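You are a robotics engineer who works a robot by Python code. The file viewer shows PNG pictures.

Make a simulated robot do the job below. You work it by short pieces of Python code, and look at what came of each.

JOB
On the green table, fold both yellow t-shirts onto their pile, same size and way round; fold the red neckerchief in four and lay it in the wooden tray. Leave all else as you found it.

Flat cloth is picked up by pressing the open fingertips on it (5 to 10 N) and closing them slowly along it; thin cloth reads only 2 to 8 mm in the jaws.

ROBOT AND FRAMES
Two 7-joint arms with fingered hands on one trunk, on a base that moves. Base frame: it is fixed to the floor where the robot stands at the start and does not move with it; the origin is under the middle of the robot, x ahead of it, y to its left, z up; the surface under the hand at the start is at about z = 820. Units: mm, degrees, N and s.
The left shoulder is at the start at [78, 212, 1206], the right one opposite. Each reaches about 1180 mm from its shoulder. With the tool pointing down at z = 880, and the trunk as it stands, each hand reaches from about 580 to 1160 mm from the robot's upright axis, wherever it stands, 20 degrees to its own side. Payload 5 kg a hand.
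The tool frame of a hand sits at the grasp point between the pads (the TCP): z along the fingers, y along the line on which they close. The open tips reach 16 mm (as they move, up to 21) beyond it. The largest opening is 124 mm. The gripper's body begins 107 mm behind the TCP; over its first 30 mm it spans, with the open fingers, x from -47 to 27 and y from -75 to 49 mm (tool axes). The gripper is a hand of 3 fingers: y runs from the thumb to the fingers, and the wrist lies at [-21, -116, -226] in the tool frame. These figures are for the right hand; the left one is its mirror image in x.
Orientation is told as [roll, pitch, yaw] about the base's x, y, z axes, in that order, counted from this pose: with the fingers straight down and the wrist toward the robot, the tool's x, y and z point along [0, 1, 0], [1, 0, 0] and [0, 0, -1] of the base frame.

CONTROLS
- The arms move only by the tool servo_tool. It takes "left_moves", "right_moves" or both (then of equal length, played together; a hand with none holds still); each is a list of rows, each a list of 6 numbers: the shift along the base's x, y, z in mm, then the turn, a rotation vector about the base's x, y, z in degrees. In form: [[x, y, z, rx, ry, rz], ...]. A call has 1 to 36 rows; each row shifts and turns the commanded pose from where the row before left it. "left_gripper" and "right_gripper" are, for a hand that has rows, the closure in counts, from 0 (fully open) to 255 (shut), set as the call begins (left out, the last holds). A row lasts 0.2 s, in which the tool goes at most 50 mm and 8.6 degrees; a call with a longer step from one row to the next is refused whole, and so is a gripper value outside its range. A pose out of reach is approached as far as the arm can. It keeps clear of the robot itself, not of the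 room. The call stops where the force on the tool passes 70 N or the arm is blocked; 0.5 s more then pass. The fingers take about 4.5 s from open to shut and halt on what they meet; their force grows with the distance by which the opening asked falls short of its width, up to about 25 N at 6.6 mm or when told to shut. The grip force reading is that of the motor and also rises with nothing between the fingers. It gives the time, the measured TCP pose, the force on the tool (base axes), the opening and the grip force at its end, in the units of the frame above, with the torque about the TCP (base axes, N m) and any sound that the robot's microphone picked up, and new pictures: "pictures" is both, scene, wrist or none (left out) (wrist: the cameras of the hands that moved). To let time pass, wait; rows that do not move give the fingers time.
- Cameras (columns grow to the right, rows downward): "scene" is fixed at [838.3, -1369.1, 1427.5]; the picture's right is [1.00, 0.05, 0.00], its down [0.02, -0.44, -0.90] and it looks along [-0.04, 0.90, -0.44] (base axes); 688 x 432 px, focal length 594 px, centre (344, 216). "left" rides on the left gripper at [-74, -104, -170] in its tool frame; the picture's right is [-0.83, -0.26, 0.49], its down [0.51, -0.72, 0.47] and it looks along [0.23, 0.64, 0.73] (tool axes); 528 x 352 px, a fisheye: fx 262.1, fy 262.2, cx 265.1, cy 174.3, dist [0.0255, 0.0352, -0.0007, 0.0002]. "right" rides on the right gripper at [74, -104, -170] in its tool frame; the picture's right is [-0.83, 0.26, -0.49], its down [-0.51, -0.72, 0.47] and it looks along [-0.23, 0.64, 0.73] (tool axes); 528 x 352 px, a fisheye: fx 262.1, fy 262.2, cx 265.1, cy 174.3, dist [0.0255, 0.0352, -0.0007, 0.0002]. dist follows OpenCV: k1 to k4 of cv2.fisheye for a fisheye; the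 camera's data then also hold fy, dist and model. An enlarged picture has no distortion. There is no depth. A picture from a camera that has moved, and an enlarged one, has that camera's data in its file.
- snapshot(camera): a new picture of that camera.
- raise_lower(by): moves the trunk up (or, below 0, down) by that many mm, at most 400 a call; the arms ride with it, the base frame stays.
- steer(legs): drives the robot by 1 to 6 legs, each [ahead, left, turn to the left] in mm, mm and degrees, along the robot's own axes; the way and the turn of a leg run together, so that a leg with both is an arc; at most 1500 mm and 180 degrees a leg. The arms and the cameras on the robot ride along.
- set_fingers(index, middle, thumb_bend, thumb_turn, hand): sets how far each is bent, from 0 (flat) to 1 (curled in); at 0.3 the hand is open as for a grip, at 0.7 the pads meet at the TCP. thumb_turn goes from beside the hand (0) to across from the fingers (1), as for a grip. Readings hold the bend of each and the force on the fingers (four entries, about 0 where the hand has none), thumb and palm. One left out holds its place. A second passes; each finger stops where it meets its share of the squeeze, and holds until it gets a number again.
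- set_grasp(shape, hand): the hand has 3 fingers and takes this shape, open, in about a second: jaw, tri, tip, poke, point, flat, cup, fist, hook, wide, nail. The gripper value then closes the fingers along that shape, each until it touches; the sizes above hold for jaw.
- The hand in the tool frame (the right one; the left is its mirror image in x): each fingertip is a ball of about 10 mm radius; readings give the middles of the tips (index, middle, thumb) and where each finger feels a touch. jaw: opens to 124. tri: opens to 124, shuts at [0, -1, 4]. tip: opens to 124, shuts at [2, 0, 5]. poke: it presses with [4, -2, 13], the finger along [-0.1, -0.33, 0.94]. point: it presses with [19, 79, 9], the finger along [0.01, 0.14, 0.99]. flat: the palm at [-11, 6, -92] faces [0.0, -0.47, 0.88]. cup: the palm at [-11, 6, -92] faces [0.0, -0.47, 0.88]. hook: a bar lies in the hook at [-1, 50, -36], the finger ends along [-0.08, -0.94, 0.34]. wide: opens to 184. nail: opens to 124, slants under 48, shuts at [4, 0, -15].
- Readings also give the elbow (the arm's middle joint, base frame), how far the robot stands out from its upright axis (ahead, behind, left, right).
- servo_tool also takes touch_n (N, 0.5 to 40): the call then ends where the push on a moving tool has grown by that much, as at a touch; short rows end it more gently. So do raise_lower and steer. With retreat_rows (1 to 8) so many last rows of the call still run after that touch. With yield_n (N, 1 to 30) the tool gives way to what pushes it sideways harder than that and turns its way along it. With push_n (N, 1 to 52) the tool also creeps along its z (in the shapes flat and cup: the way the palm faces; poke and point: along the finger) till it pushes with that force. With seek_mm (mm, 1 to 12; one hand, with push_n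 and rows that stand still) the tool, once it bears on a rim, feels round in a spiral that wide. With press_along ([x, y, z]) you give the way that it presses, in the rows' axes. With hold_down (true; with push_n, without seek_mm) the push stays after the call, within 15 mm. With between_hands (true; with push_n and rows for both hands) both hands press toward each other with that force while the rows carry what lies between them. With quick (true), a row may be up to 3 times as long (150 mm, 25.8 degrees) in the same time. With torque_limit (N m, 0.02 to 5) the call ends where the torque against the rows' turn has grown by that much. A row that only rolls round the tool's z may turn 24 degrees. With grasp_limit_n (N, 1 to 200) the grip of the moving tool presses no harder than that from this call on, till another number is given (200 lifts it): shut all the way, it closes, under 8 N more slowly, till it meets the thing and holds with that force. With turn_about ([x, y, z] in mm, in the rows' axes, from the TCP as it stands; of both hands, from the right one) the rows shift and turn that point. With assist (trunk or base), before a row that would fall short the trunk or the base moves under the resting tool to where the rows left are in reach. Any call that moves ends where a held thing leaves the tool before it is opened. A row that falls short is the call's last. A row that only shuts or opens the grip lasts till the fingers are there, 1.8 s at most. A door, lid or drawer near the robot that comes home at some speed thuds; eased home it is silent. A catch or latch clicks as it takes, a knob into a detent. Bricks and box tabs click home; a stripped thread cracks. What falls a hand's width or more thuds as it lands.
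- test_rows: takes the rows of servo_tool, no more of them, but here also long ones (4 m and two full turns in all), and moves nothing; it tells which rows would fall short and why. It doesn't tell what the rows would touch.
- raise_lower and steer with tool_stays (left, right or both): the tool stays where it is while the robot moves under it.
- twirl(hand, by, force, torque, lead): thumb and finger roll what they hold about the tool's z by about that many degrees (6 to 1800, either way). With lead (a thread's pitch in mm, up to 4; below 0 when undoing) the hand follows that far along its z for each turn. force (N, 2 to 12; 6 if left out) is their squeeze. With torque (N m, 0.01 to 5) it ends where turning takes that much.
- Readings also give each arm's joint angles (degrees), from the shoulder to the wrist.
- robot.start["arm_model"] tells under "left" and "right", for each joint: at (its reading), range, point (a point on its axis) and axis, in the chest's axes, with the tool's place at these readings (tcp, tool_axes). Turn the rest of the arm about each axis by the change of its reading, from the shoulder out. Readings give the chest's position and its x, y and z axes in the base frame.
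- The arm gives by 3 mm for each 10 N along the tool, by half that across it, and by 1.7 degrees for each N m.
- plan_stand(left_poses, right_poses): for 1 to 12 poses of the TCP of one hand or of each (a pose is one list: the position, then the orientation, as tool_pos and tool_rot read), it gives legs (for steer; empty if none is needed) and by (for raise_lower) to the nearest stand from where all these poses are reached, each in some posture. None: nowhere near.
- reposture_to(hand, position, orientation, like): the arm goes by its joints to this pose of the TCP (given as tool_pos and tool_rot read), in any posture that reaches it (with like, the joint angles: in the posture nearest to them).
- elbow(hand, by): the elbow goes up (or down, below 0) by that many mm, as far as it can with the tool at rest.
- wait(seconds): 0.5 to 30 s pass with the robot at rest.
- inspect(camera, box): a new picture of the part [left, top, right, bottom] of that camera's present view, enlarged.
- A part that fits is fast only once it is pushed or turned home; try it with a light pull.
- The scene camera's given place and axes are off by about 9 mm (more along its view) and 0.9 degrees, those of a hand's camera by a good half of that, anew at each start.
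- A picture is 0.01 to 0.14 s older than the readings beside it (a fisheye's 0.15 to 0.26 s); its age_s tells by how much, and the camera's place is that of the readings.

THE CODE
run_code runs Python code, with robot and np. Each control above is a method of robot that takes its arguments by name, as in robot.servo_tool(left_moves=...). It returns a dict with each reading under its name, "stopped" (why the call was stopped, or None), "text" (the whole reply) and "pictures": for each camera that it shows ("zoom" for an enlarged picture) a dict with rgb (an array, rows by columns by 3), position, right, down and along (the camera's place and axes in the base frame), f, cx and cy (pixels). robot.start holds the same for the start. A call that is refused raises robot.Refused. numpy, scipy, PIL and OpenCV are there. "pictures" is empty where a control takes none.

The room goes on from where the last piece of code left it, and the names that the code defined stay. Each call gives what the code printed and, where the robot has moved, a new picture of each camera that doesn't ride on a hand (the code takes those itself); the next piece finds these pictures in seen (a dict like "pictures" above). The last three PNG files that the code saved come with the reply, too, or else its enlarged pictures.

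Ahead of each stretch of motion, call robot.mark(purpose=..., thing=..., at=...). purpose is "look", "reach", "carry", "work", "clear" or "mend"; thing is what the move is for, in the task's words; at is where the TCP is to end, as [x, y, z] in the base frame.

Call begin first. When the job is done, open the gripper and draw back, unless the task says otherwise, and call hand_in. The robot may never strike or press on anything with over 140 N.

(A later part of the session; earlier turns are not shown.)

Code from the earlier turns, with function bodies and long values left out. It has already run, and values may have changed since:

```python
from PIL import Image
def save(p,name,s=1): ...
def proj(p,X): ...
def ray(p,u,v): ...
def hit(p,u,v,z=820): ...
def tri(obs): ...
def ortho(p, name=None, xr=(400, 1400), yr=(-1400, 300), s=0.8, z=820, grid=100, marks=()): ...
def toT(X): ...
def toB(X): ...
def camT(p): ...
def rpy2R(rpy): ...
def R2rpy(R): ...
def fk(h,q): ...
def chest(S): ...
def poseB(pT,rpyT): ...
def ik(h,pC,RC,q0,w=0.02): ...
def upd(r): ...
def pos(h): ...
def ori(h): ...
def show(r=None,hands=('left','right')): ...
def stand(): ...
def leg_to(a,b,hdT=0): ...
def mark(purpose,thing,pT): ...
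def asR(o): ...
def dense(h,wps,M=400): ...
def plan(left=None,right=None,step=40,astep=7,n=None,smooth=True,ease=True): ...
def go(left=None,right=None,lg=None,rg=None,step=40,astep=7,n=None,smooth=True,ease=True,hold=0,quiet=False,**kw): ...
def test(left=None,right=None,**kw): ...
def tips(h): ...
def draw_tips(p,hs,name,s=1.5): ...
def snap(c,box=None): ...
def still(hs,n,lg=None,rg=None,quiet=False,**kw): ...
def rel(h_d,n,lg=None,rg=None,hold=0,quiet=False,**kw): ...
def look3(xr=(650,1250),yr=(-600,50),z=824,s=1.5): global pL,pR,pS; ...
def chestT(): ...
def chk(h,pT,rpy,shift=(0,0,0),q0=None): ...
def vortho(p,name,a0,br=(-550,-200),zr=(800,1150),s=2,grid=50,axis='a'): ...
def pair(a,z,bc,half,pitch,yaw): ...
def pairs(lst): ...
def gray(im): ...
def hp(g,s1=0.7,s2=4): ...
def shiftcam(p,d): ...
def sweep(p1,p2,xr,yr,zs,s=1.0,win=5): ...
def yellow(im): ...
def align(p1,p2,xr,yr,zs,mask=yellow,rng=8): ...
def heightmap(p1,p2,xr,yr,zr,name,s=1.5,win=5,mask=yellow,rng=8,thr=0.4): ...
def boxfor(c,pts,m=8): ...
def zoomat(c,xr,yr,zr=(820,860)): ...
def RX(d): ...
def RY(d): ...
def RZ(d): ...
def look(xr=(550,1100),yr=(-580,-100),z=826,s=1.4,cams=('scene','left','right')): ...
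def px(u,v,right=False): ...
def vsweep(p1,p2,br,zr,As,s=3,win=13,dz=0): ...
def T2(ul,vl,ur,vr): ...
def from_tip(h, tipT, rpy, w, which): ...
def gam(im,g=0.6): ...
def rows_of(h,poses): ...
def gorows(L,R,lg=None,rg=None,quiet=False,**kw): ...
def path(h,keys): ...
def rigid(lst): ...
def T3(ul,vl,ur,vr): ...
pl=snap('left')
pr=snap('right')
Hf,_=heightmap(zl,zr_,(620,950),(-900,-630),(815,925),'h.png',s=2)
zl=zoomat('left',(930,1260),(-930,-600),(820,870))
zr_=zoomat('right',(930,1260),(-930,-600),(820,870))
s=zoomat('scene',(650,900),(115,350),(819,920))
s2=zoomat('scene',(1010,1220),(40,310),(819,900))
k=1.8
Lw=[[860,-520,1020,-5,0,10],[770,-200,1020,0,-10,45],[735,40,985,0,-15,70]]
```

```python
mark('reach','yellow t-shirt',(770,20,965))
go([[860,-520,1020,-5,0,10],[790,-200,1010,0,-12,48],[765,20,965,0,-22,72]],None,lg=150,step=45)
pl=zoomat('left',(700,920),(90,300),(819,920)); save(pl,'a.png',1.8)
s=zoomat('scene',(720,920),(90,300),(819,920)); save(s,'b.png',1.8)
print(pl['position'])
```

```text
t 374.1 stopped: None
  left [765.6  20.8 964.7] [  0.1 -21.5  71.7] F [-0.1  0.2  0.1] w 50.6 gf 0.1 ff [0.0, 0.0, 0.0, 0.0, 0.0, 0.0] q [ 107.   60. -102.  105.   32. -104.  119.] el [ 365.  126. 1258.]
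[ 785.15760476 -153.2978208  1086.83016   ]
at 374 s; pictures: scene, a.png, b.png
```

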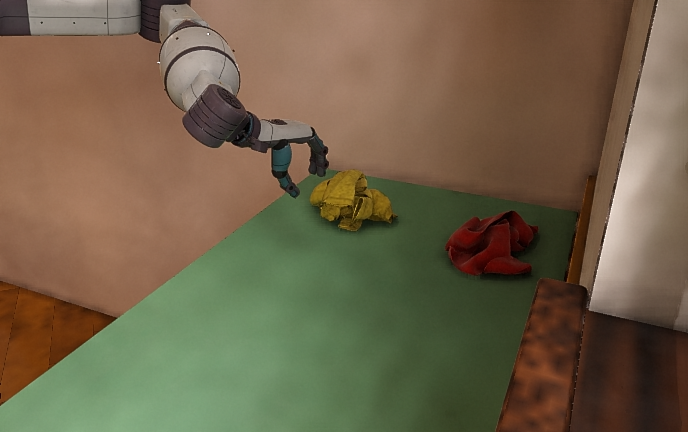

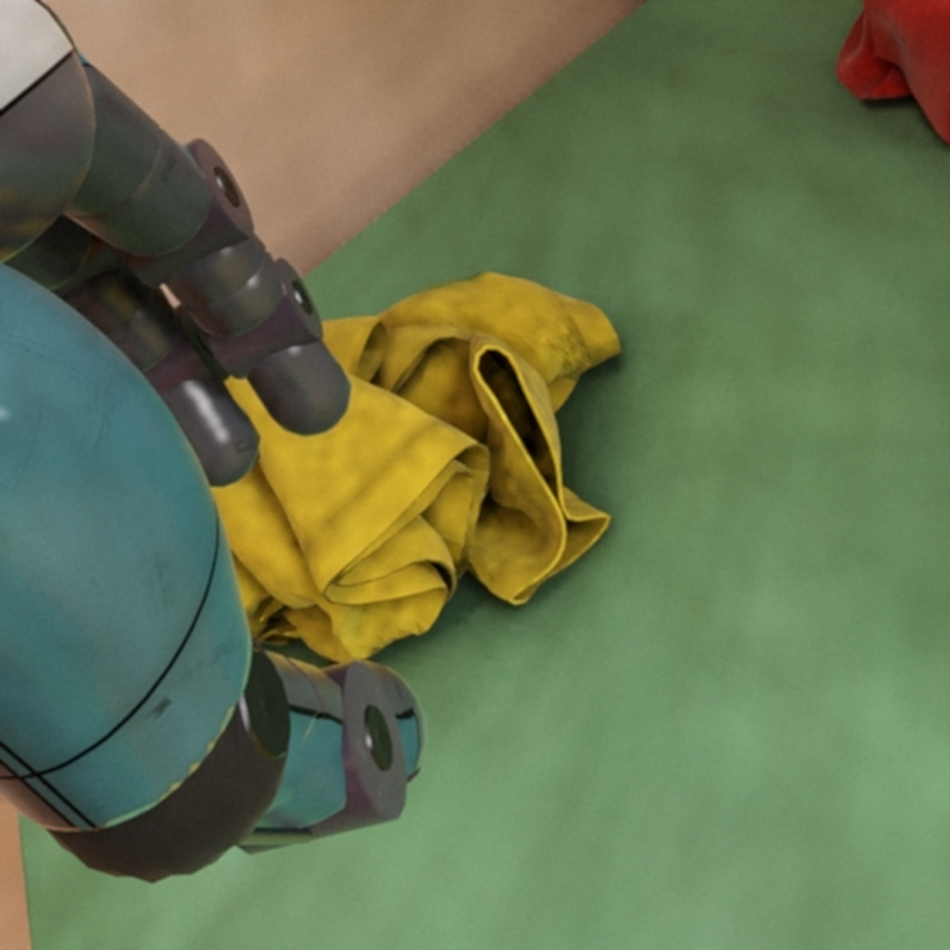

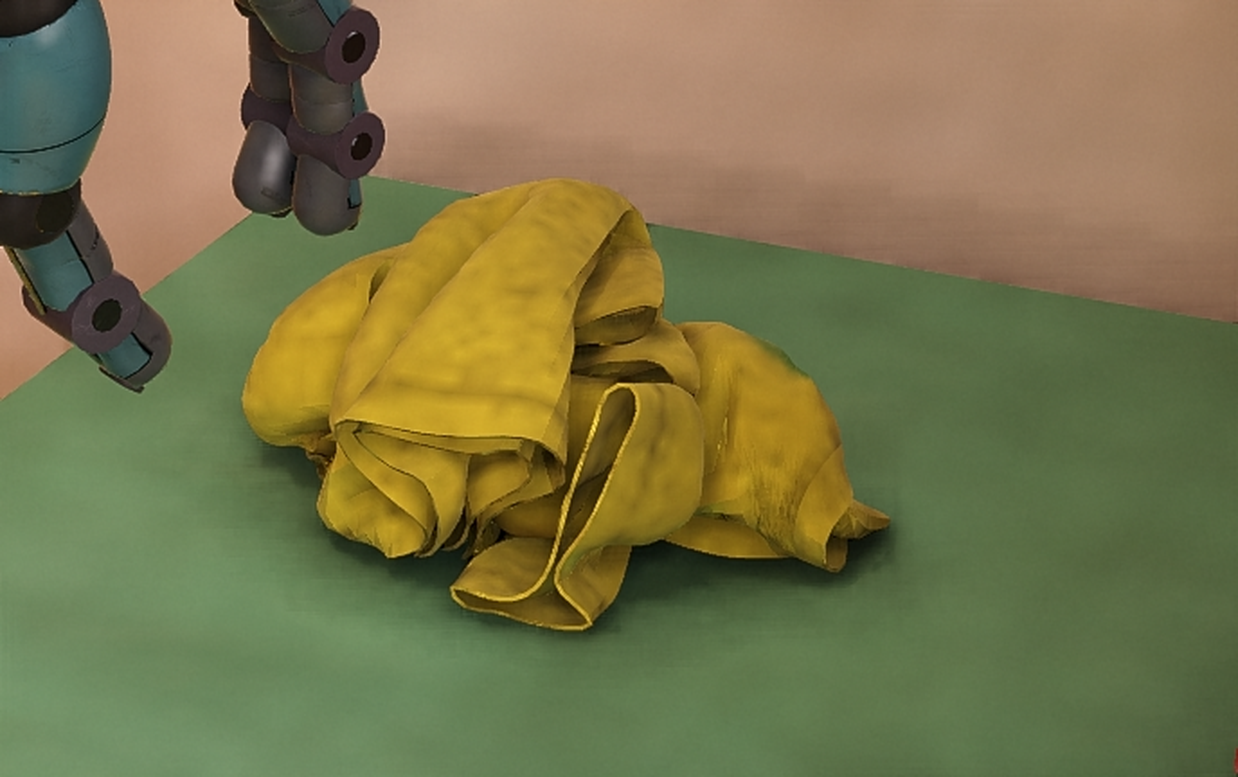

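```python
X,e=tri([(pl,325/1.8,595/1.8),(s,335/1.8,425/1.8)]); print('hem top left',X.round(),e)
X,e=tri([(pl,487/1.8,447/1.8),(s,550/1.8,445/1.8)]); print('hem top right',X.round(),e)
X,e=tri([(pl,515/1.8,603/1.8),(s,455/1.8,592/1.8)]); print('cuff',X.round(),e)
X,e=tri([(pl,608/1.8,518/1.8),(s,588/1.8,628/1.8)]); print('cuff2',X.round(),e)
z1=zoomat('left',(740,830),(110,160),(819,890)); save(z1,'a.png',1.8)
z2=zoomat('scene',(750,830),(110,150),(819,890)); save(z2,'b.png',1.8)
z3=zoomat('scene',(840,920),(150,220),(819,890)); save(z3,'c.png',1.5)
```

```text
hem top left [744. 136. 862.] [0.7, 0.7]
hem top right [817. 132. 870.] [0.7, 0.7]
cuff [791. 120. 820.] [0.2, 0.2]
cuff2 [835. 124. 816.] [1.0, 1.0]
at 374 s; pictures: a.png, b.png, c.png
```

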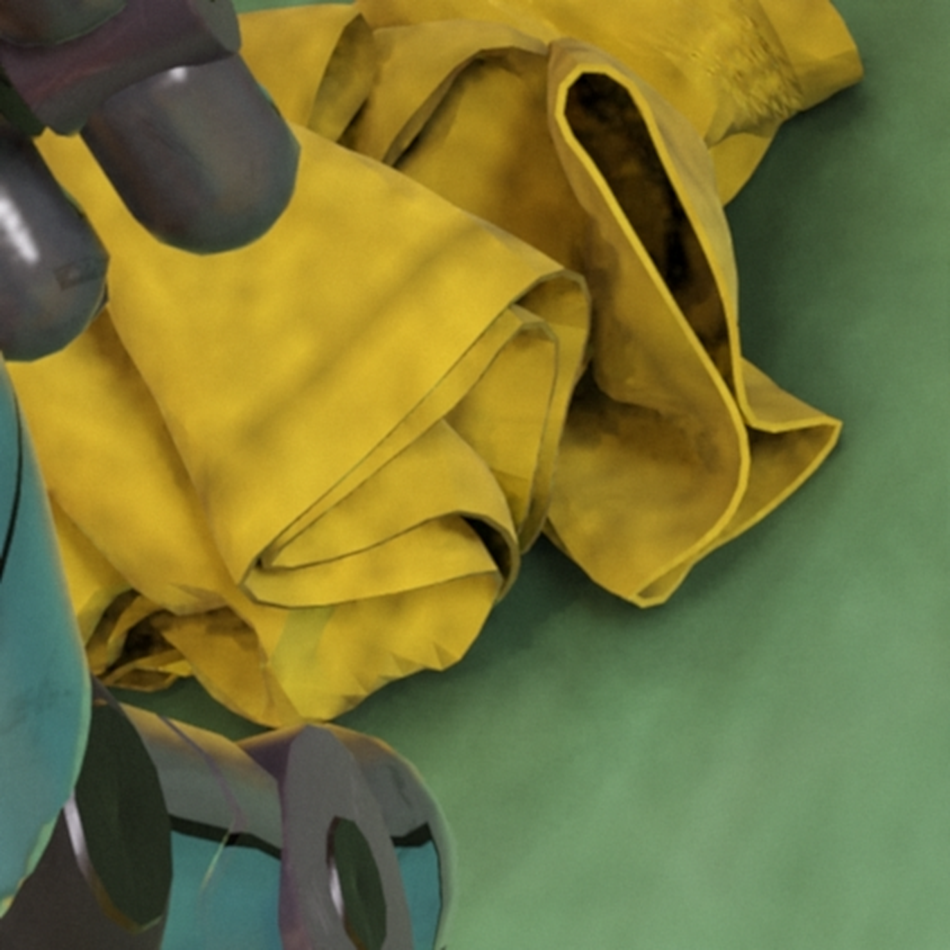

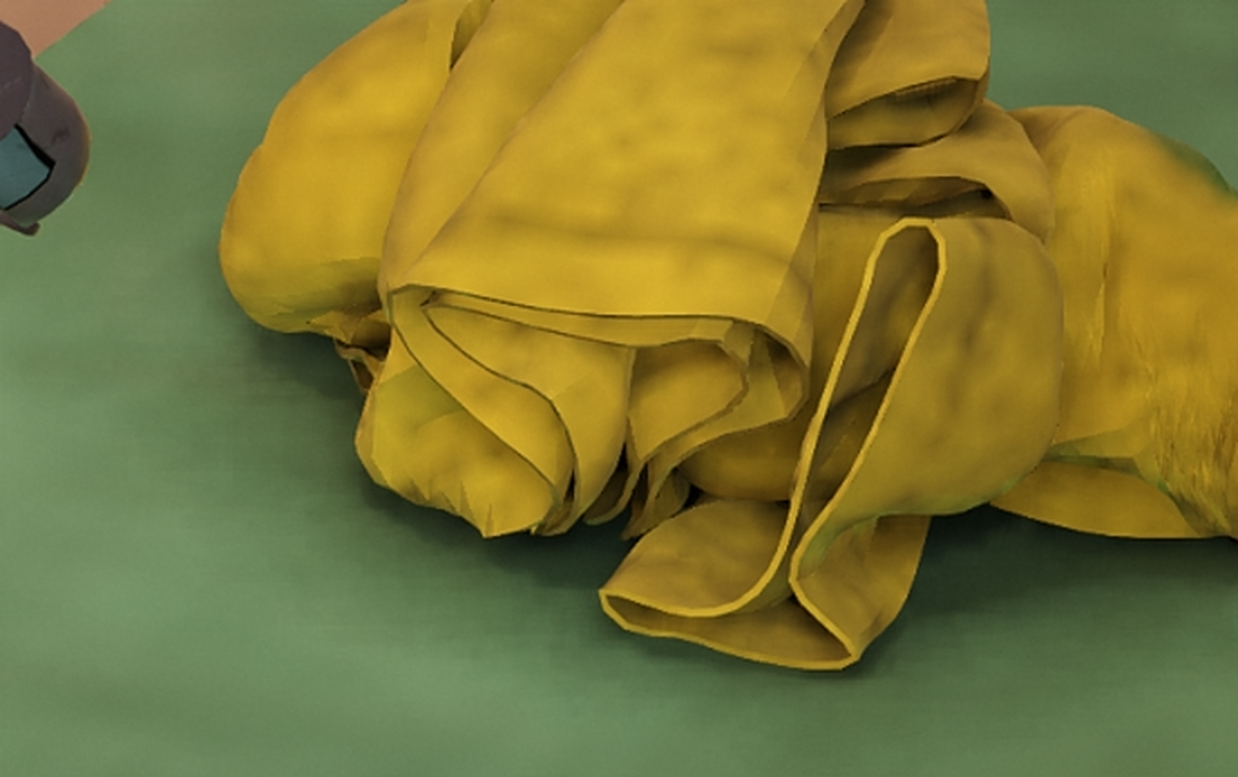

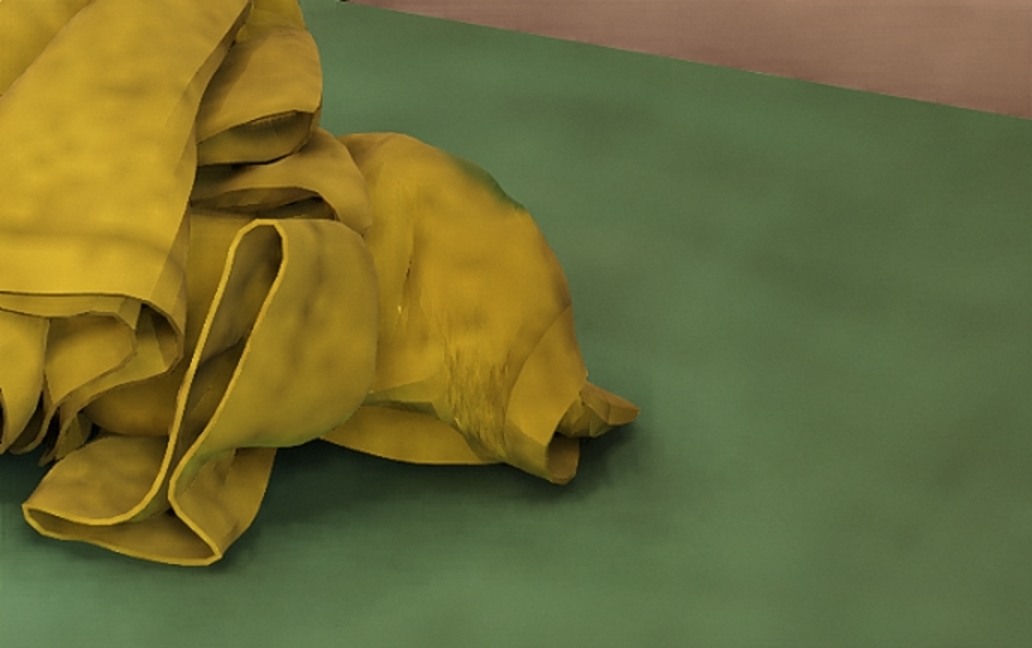

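```python
def TT(p,u,v,q,u2,v2,k=1.8,k2=1.8):
    X,e=tri([(p,u/k,v/k),(q,u2/k2,v2/k2)]); return X.round(),e
print('cuff top',TT(z1,595,70,z2,915,222))
print('fold top edge',TT(z1,565,270,z2,760,318))
print('fold bottom edge',TT(z1,585,350,z2,800,410))
print('inner loop',TT(z1,513,306,z2,725,340))
print('left fold',TT(z1,243,583,z2,392,292))
Hf,_=heightmap(z1,z2,(720,870),(100,240),(820,925),'h.png',s=4,win=9,rng=5)
print([ (a,b,Hf(a,b)) for a,b in ((785,145),(785,160),(800,150),(810,150),(770,150),(800,175))])
```

```text
cuff top (array([839., 139., 892.]), [0.7, 0.7])
fold top edge (array([815., 130., 873.]), [0.4, 0.4])
fold bottom edge (array([812., 150., 845.]), [1.8, 1.8])
inner loop (array([805., 140., 865.]), [2.2, 2.2])
left fold (array([744., 137., 861.]), [0.7, 0.7])
align 0.5558909 -5.0
[(785, 145, (862.0, 0.72)), (785, 160, (871.0, 0.38)), (800, 150, (868.0, 0.3)), (810, 150, (845.5, 0.49)), (770, 150, (833.5, 0.35)), (800, 175, (856.0, 0.26))]
at 374 s; pictures: h.png
```

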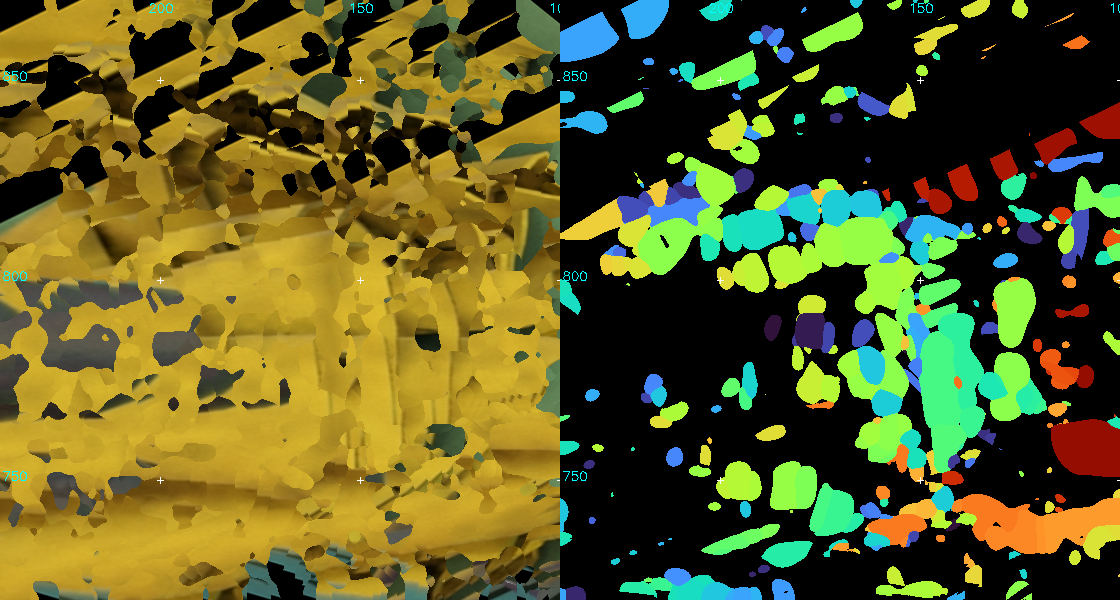

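```python
mark('reach','yellow t-shirt',(754,152,866))
go([[756,120,950,0,-8,25],[754,152,915,0,0,-8],[754,152,866,0,0,-8]],None,lg=163,step=22)
print(tips('left').round())
z1=zoomat('left',(710,810),(110,190),(830,890)); z2=zoomat('scene',(700,830),(110,170),(819,910))
Image.fromarray(np.hstack([z1['rgb'][48:480],z2['rgb']])).resize((1520,540)).save('a.png')
```

```text
t 378.0 stopped: None
  left [753.5 151.5 866.3] [-0.1 -0.4 -7.9] F [-0.5 -0.4  0.3] w 43.4 gf 0.0 ff [0.1, 0.1, 0.1, 0.1, 0.1, 0.0] q [ 107.   78. -108.   83.   96.  -29.   -6.] el [ 234.  187. 1267.]
[[784. 140. 861.]
 [788. 163. 862.]
 [721. 156. 862.]]
at 379 s; pictures: scene, a.png
```

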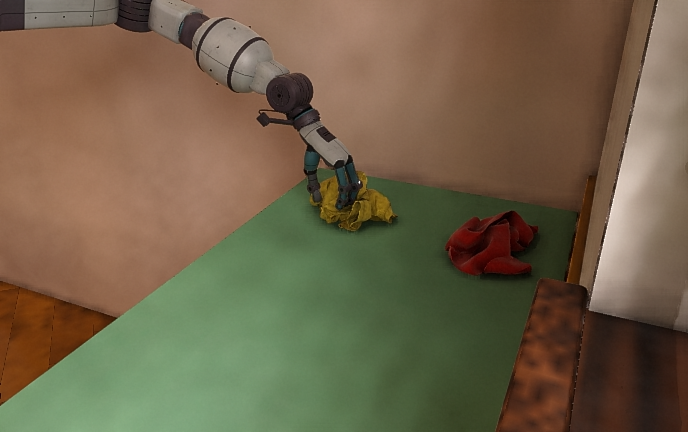

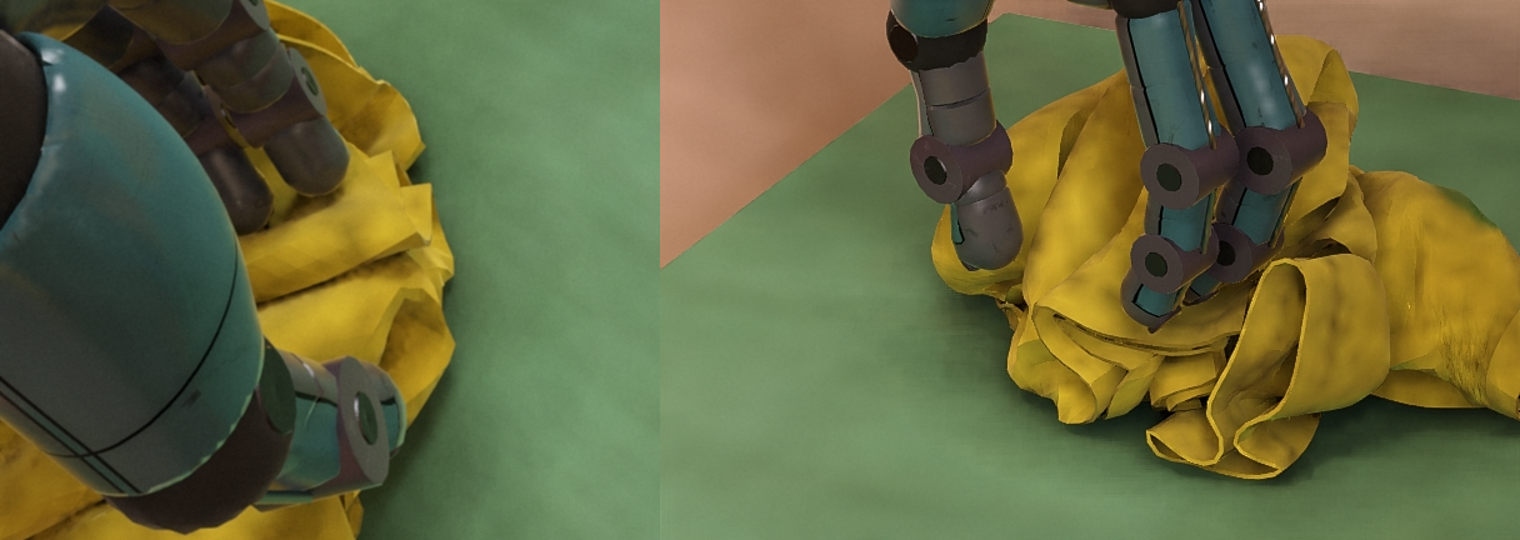

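```python
rel({'left':[8,0,-5]},5,lg=255,hold=5,grasp_limit_n=16)
z1=zoomat('left',(710,810),(110,190),(830,890)); z2=zoomat('scene',(700,830),(110,170),(819,910))
Image.fromarray(np.hstack([z1['rgb'][48:480],z2['rgb']])).resize((1520,540)).save('a.png')
Lw=[[760,150,960,0,-6,-6],[755,110,1130,0,-25,-10],[760,-20,1330,0,-45,-18],[790,-200,1420,0,-55,-25]]
Rw=[[860,-830,1020,10,0,5],[800,-740,1090,0,-25,25],[740,-640,1160,0,-45,40],[720,-560,1200,0,-55,50]]
test(Lw,Rw); print(chk('left',Lw[-1][:3],Lw[-1][3:]),chk('right',Rw[-1][:3],Rw[-1][3:]))
```

```text
t 380.9 stopped: None
  left [762.2 151.1 861.2] [-0.1 -0.4 -7.9] F [-0.3 -0.4  0.5] w 0.0 gf 15.6 ff [0.1, 0.0, 0.0, 0.0, 0.0, 0.0] q [ 106.   76. -108.   81.   97.  -29.   -7.] el [ 244.  185. 1264.]
every row is in reach
left fingertips at the last pose, as now bent (base frame): [[657.0, -492.0, 1422.0], [675.0, -475.0, 1421.0], [653.0, -476.0, 1405.0]]
right fingertips at the last pose, as now bent (base frame): [[472.0, -773.0, 1218.0], [482.0, -794.0, 1218.0], [448.0, -795.0, 1175.0]]
([115.0, 77.0, -72.0, 118.0, 52.0, -24.0, 46.0], 0.0, 0.0, [243.0, 185.0, 1309.0]) ([49.0, 41.0, -16.0, 126.0, 68.0, -36.0, -6.0], 0.0, 0.0, [301.0, -999.0, 976.0])
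at 381 s; pictures: scene, a.png
```

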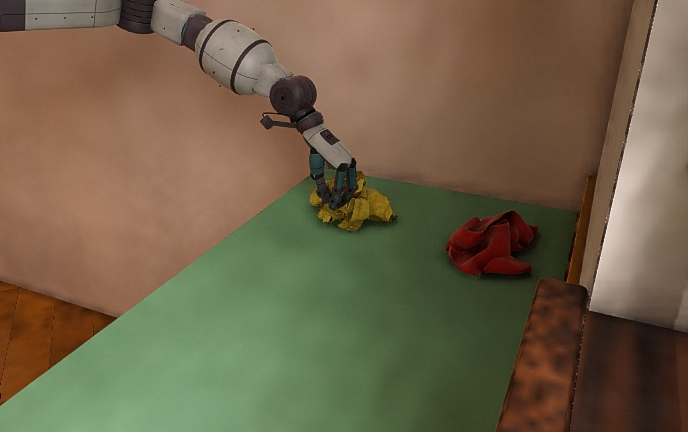

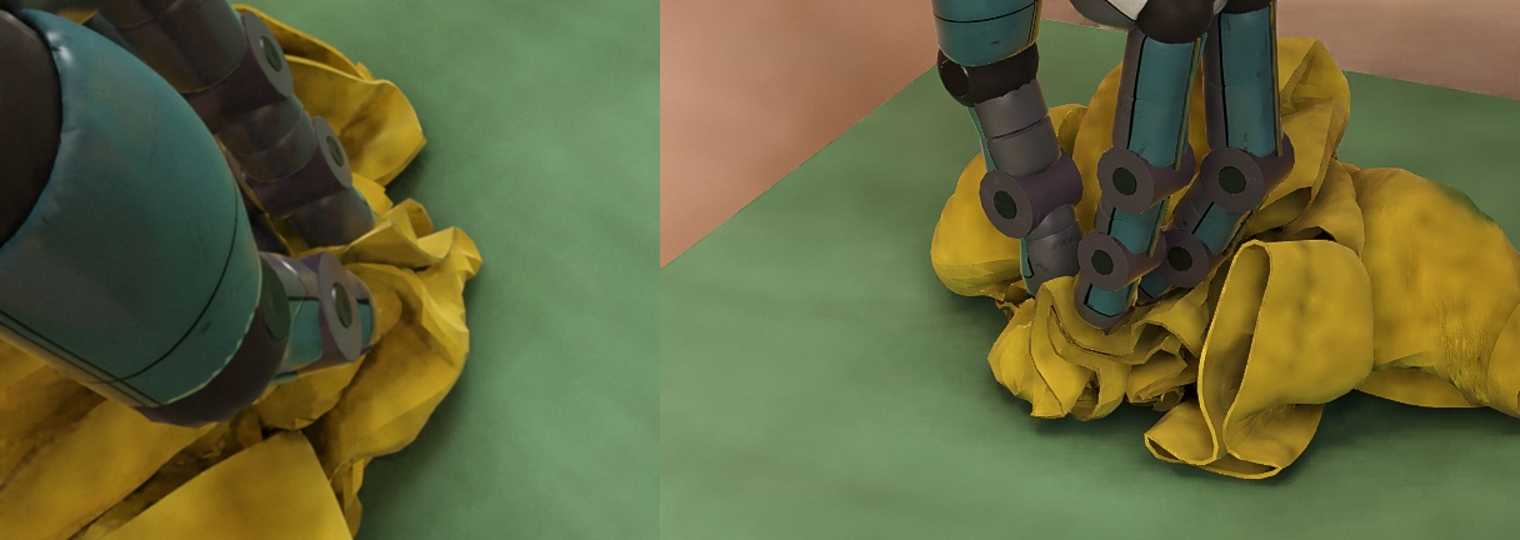

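```python
mark('carry','yellow t-shirt',(790,-200,1400))
Lw[-1][2]=1400
go(Lw,Rw,rg=143,step=40)
s=zoomat('scene',(650,900),(-330,-80),(850,1330)); save(s,'a.png',2)
pr=snap('right'); pl=snap('left')
Image.fromarray(np.hstack([pl['rgb'],pr['rgb']])).resize((1584,528),Image.BICUBIC).save('b.png')
```

```text
t 386.1 stopped: None
  left [ 789.4 -198.7 1400.2] [  0.  -54.5 -24.6] F [-1.3 -0.2 -1.6] w 0.0 gf 16.1 ff [0.1, 0.0, 0.0, 0.0, 0.0, 0.0] q [123.  78. -83. 119.  45. -22.  54.] el [ 232.  187. 1323.]
  right [ 719.9 -559.7 1200.2] [  0.  -54.9  49.9] F [ 0.5 -0.4  0.4] w 51.7 gf 0.0 ff [0.0, 0.1, 0.0, 0.0, 0.1, 0.0] q [ 52.  48. -23. 126.  66. -29.  -0.] el [  300. -1038.  1020.]
at 389 s; pictures: scene, a.png, b.png
```

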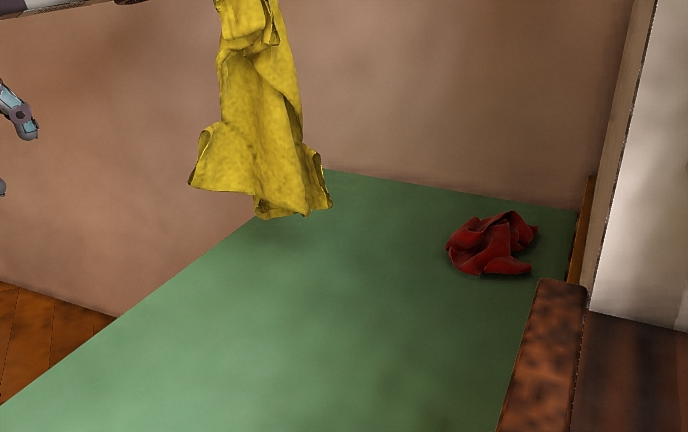

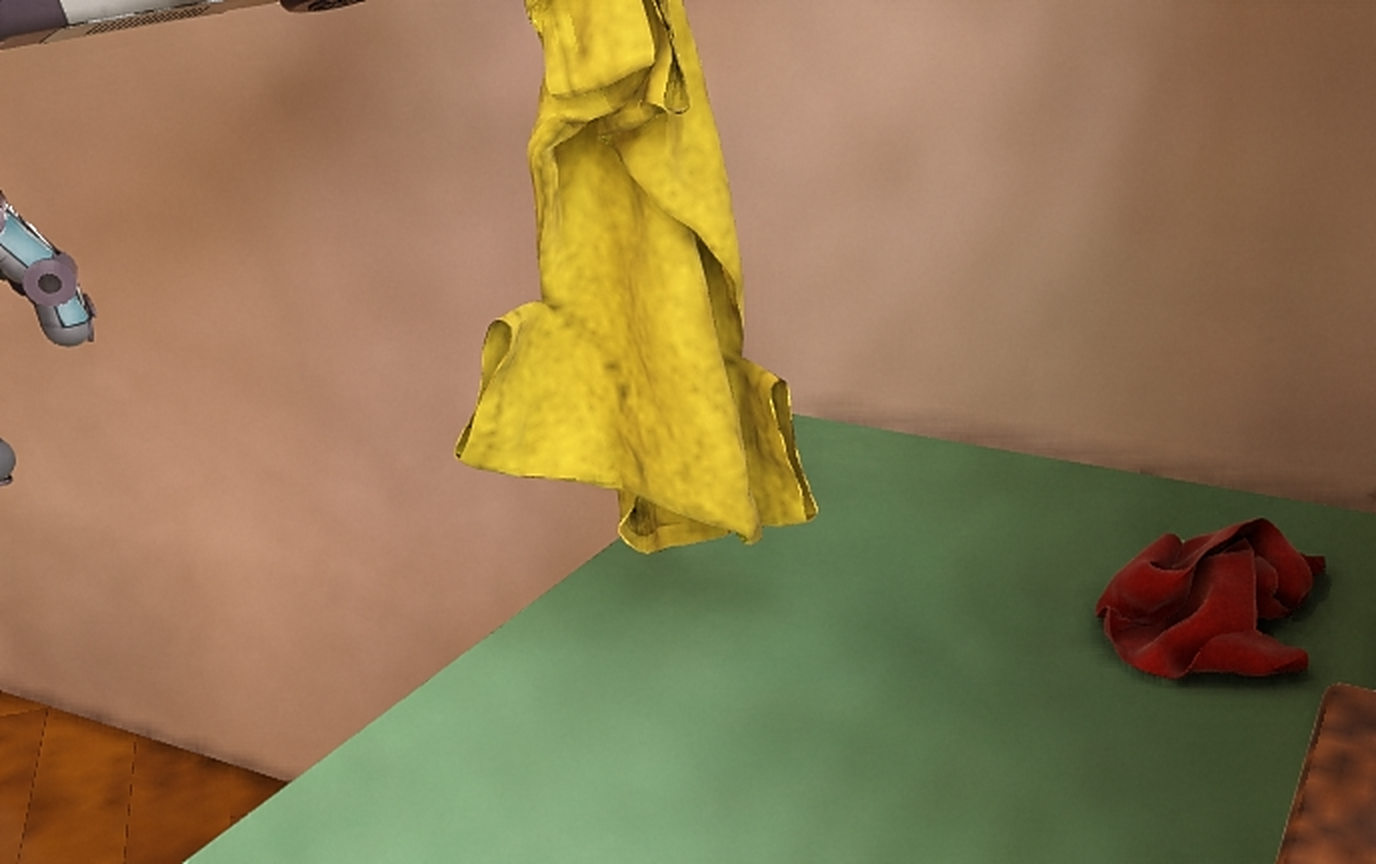

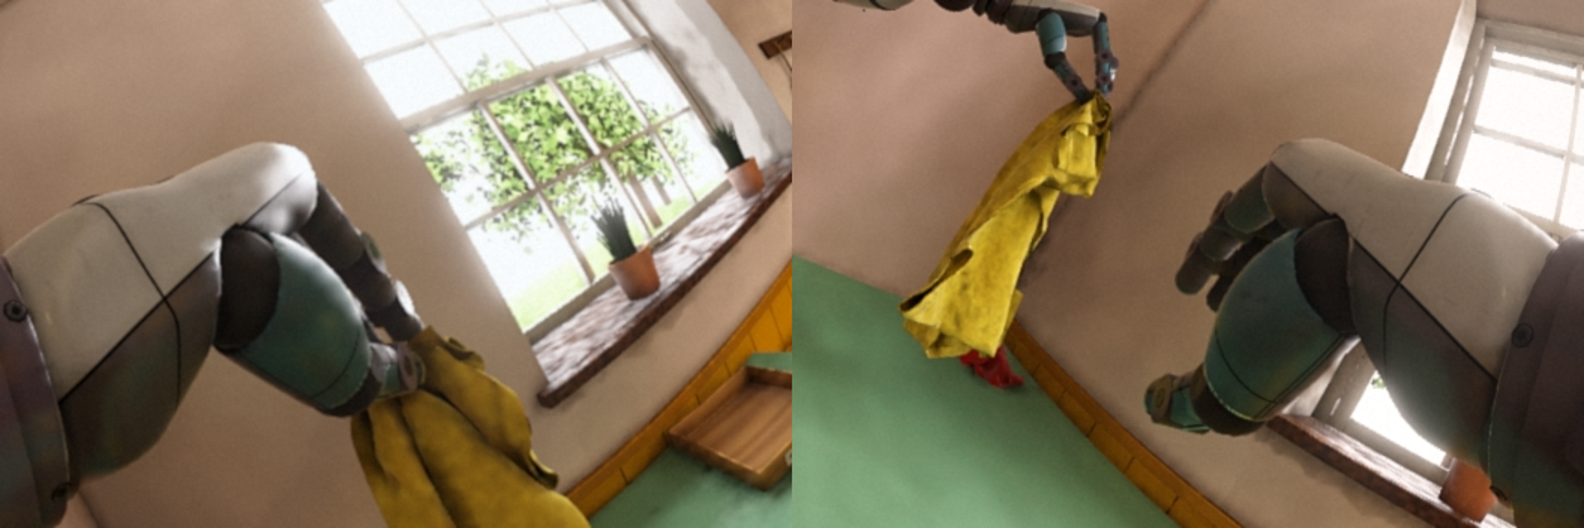

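```python
zr_=zoomat('right',(740,850),(-270,-170),(1150,1420)); save(zr_,'a.png',1.9)
s=snap('scene',(195,0,335,88)); save(s,'b.png',1.8)
zl=zoomat('left',(740,850),(-290,-150),(1150,1400)); save(zl,'c.png',1.6)
```

```text
at 392 s; pictures: a.png, b.png, c.png
```

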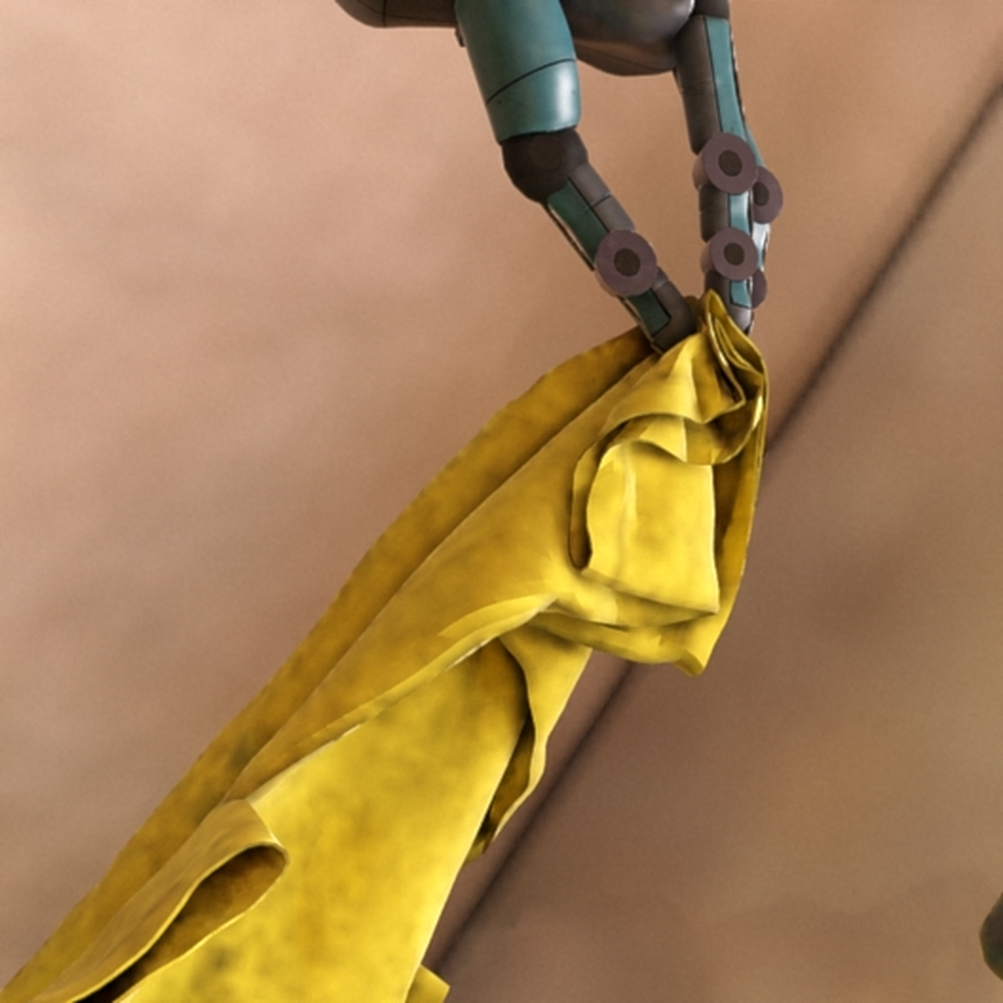

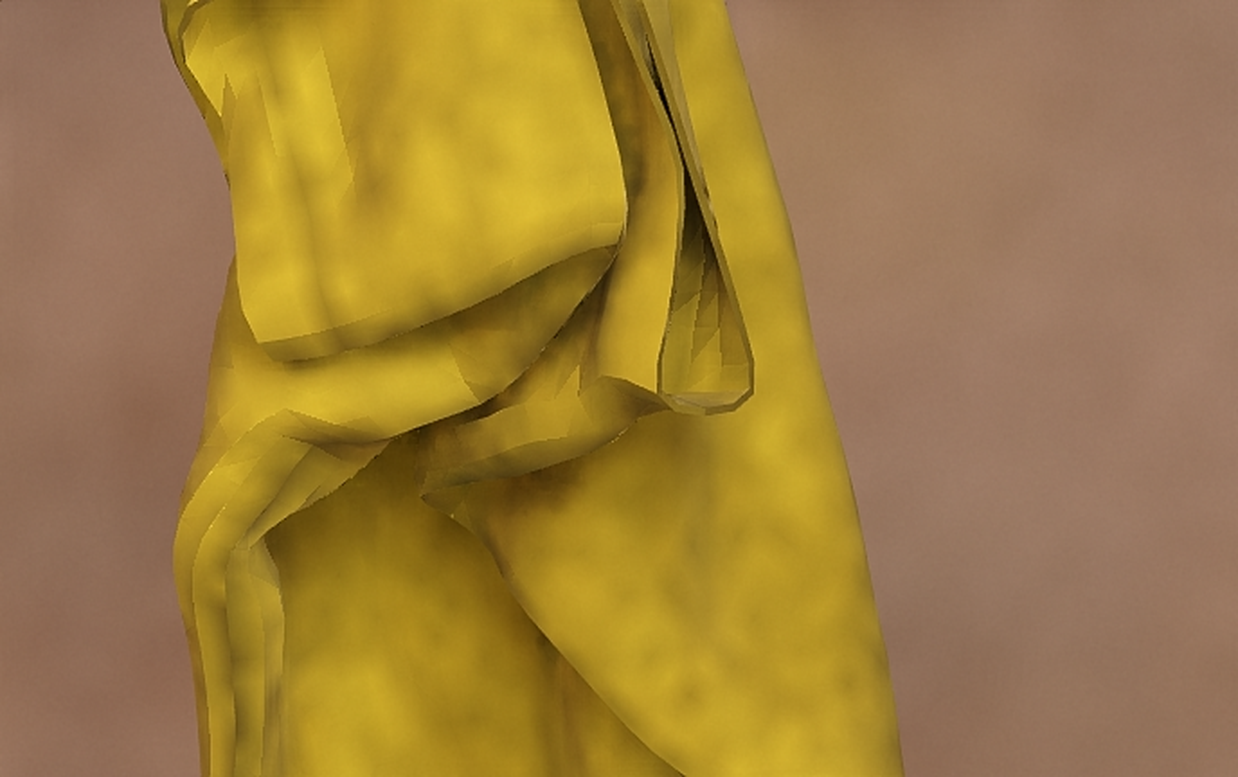

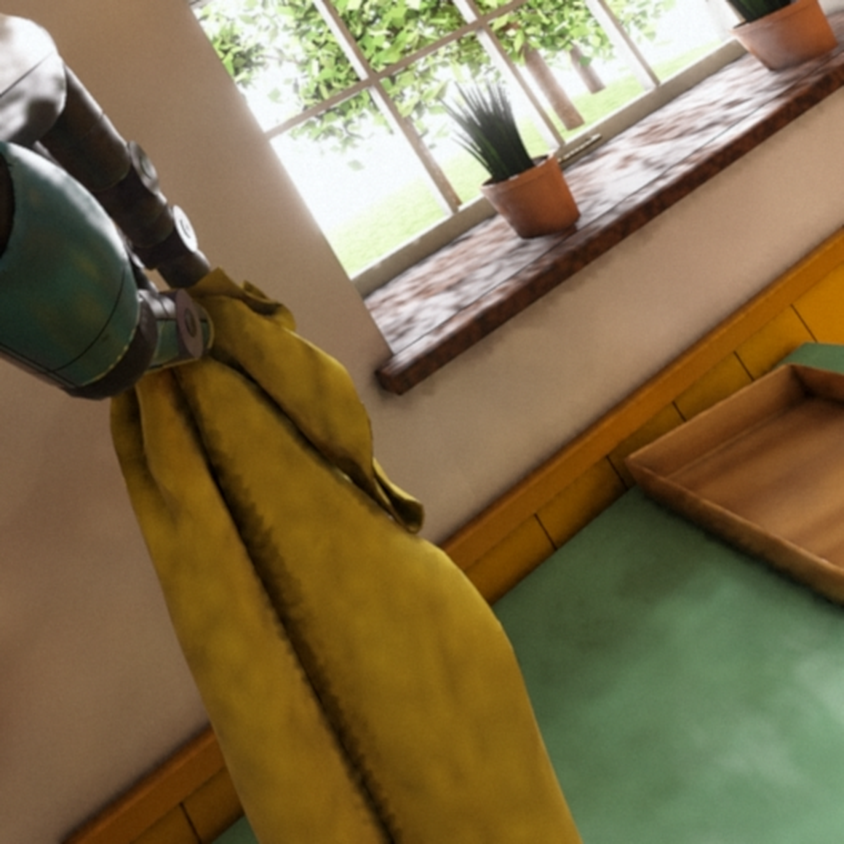

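```python
print('A',TT(zr_,585,570,s,262,345,1.9,1.8),'B',TT(zr_,697,675,s,705,412,1.9,1.8),'A2',TT(zr_,717,612,s,618,245,1.9,1.8))
z1=zoomat('right',(690,880),(-260,-140),(880,1100)); save(z1,'a.png',1.8)
z2=zoomat('scene',(690,880),(-260,-140),(880,1080)); save(z2,'b.png',1.8)
z3=zoomat('left',(690,880),(-260,-140),(880,1200)); save(z3,'c.png',1.5)
```

```text
A (array([ 787., -242., 1281.]), [2.2, 2.2]) B (array([ 861., -230., 1274.]), [1.6, 1.6]) A2 (array([ 849., -235., 1300.]), [1.3, 1.3])
at 392 s; pictures: a.png, b.png, c.png
```

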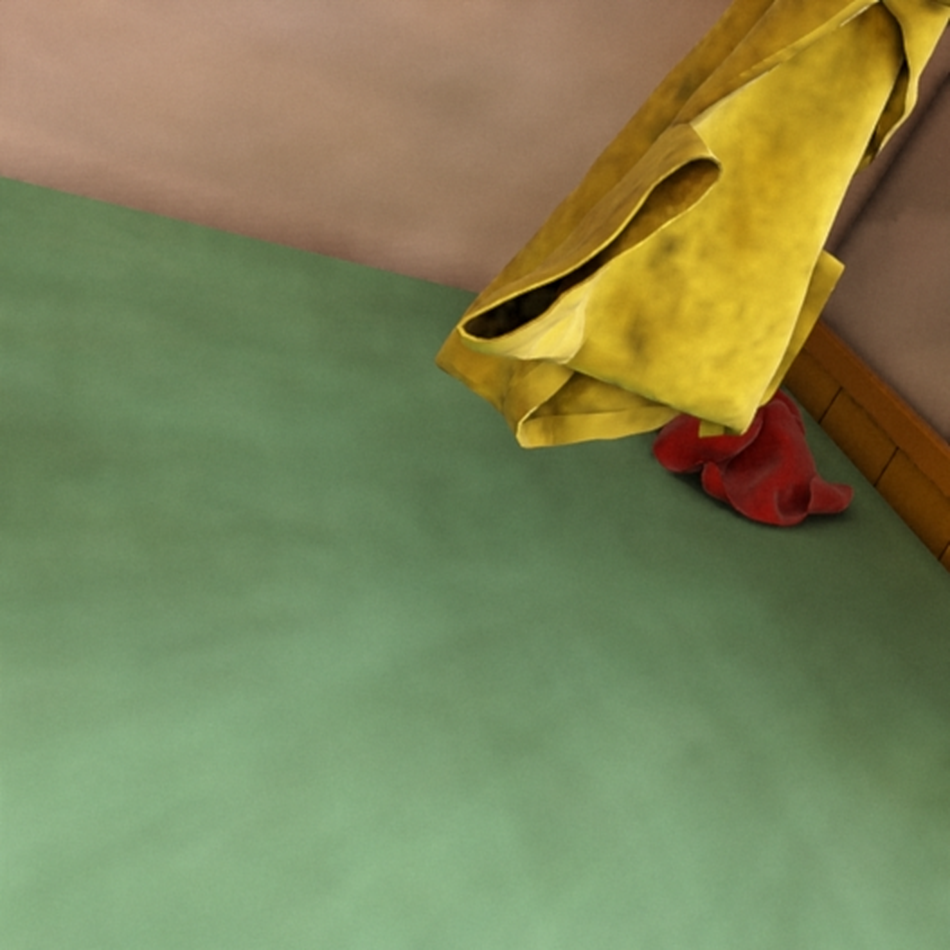

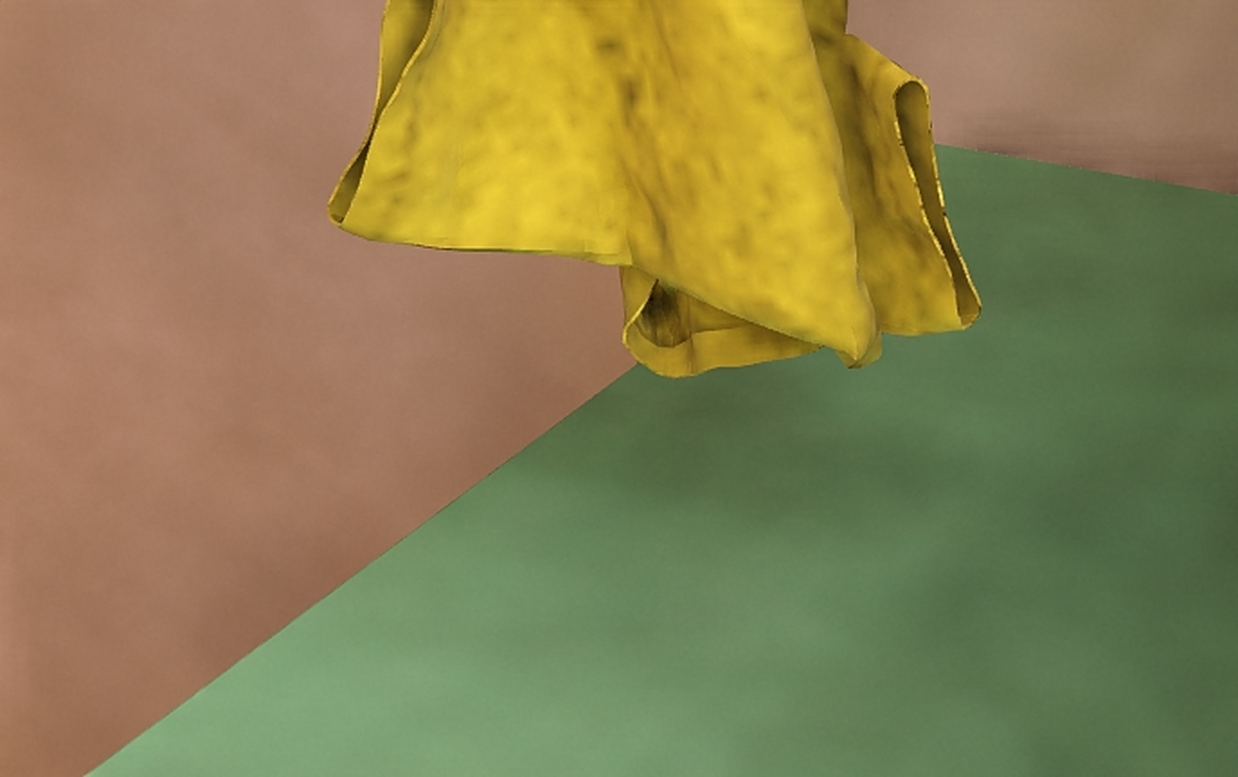

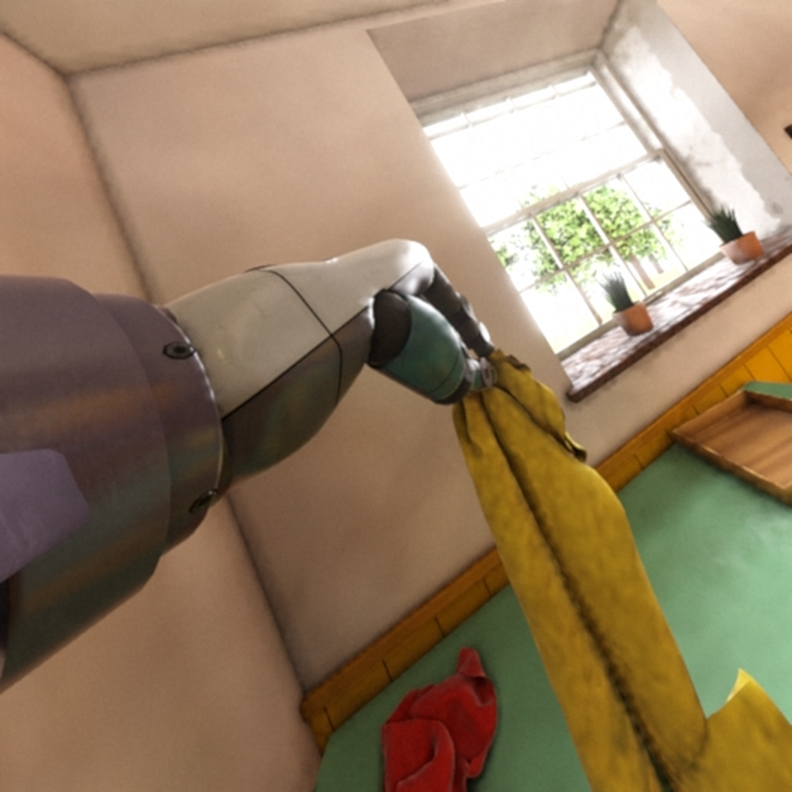

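```python
print(TT(zr_,500,638,s,425,497,1.9,1.8),TT(zr_,672,662,s,602,378,1.9,1.8),TT(zr_,640,662,s,560,460,1.9,1.8),TT(zr_,555,597,s,285,410,1.9,1.8))
for yaw in (10,25,37):
    Rg=rpy2R([90,0,yaw]); p=np.array([856,-218,1283.])-90*Rg[:,2]
    print(yaw,p.round(),chk('right',p,Rg))
Rg=rpy2R([88,0,25]); p=np.array([856,-218,1283.])-95*Rg[:,2]
Rw=[(np.array([800,-470,1230.]),rpy2R([50,-35,25])),(p,Rg)]
test(None,Rw)
```

```text
(array([ 792., -207., 1248.]), [5.3, 5.3]) (array([ 844., -233., 1276.]), [4.9, 4.9]) (array([ 834., -231., 1265.]), [1.6, 1.6]) (array([ 786., -236., 1268.]), [3.6, 3.6])
10 [ 872. -307. 1283.] ([73.0, 9.0, -29.0, 88.0, 75.0, -44.0, 60.0], 0.0, 0.0, [491.0, -756.0, 1017.0])
25 [ 894. -300. 1283.] ([80.0, 6.0, -28.0, 70.0, 98.0, -56.0, 37.0], 0.0, 0.0, [526.0, -726.0, 1068.0])
37 [ 910. -290. 1283.] ([88.0, -2.0, -22.0, 50.0, 103.0, -72.0, 23.0], 0.0, 0.0, [551.0, -667.0, 1126.0])
every row is in reach
right fingertips at the last pose, as now bent (base frame): [[754.0, -611.0, 1294.0], [753.0, -612.0, 1271.0], [679.0, -616.0, 1286.0]]
at 392 s; pictures: scene
```

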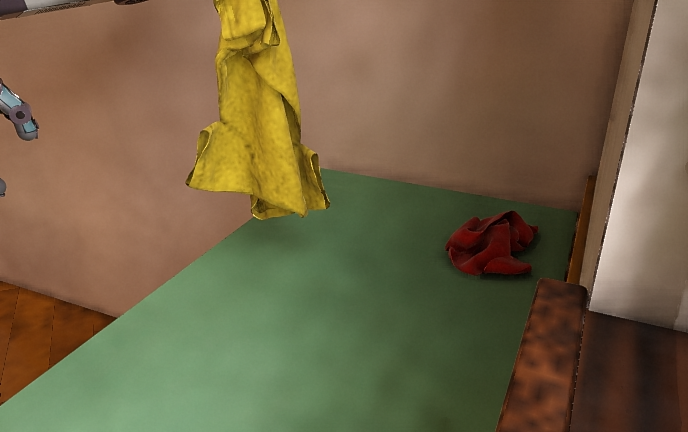

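```python
Lw=[[780,-215,1380,0,-55,-60],[770,-240,1360,0,-55,-95]]
Rw=[(np.array([745,-490,1220.]),rpy2R([45,-30,25])),(np.array([772,-410,1240.]),rpy2R([88,0,5]))]
test(Lw,Rw)
q=None
for w in Lw: c=chk('left',w[:3],w[3:],q0=q); q=c[0]; print(c)
print(chk('right',*Rw[1]))
```

```text
every row is in reach
left fingertips at the last pose, as now bent (base frame): [[614.0, -515.0, 1362.0], [636.0, -526.0, 1361.0], [627.0, -507.0, 1346.0]]
right fingertips at the last pose, as now bent (base frame): [[600.0, -676.0, 1248.0], [598.0, -676.0, 1225.0], [528.0, -655.0, 1240.0]]
([142.0, 72.0, -112.0, 99.0, 6.0, 34.0, 96.0], 0.0, 0.0, [262.0, 172.0, 1371.0])
([131.0, 56.0, -108.0, 75.0, 12.0, 78.0, 91.0], 0.0, 0.0, [381.0, 106.0, 1379.0])
([58.0, 20.0, -23.0, 111.0, 67.0, -47.0, 71.0], 0.0, 0.0, [398.0, -845.0, 945.0])
at 392 s; pictures: scene
```

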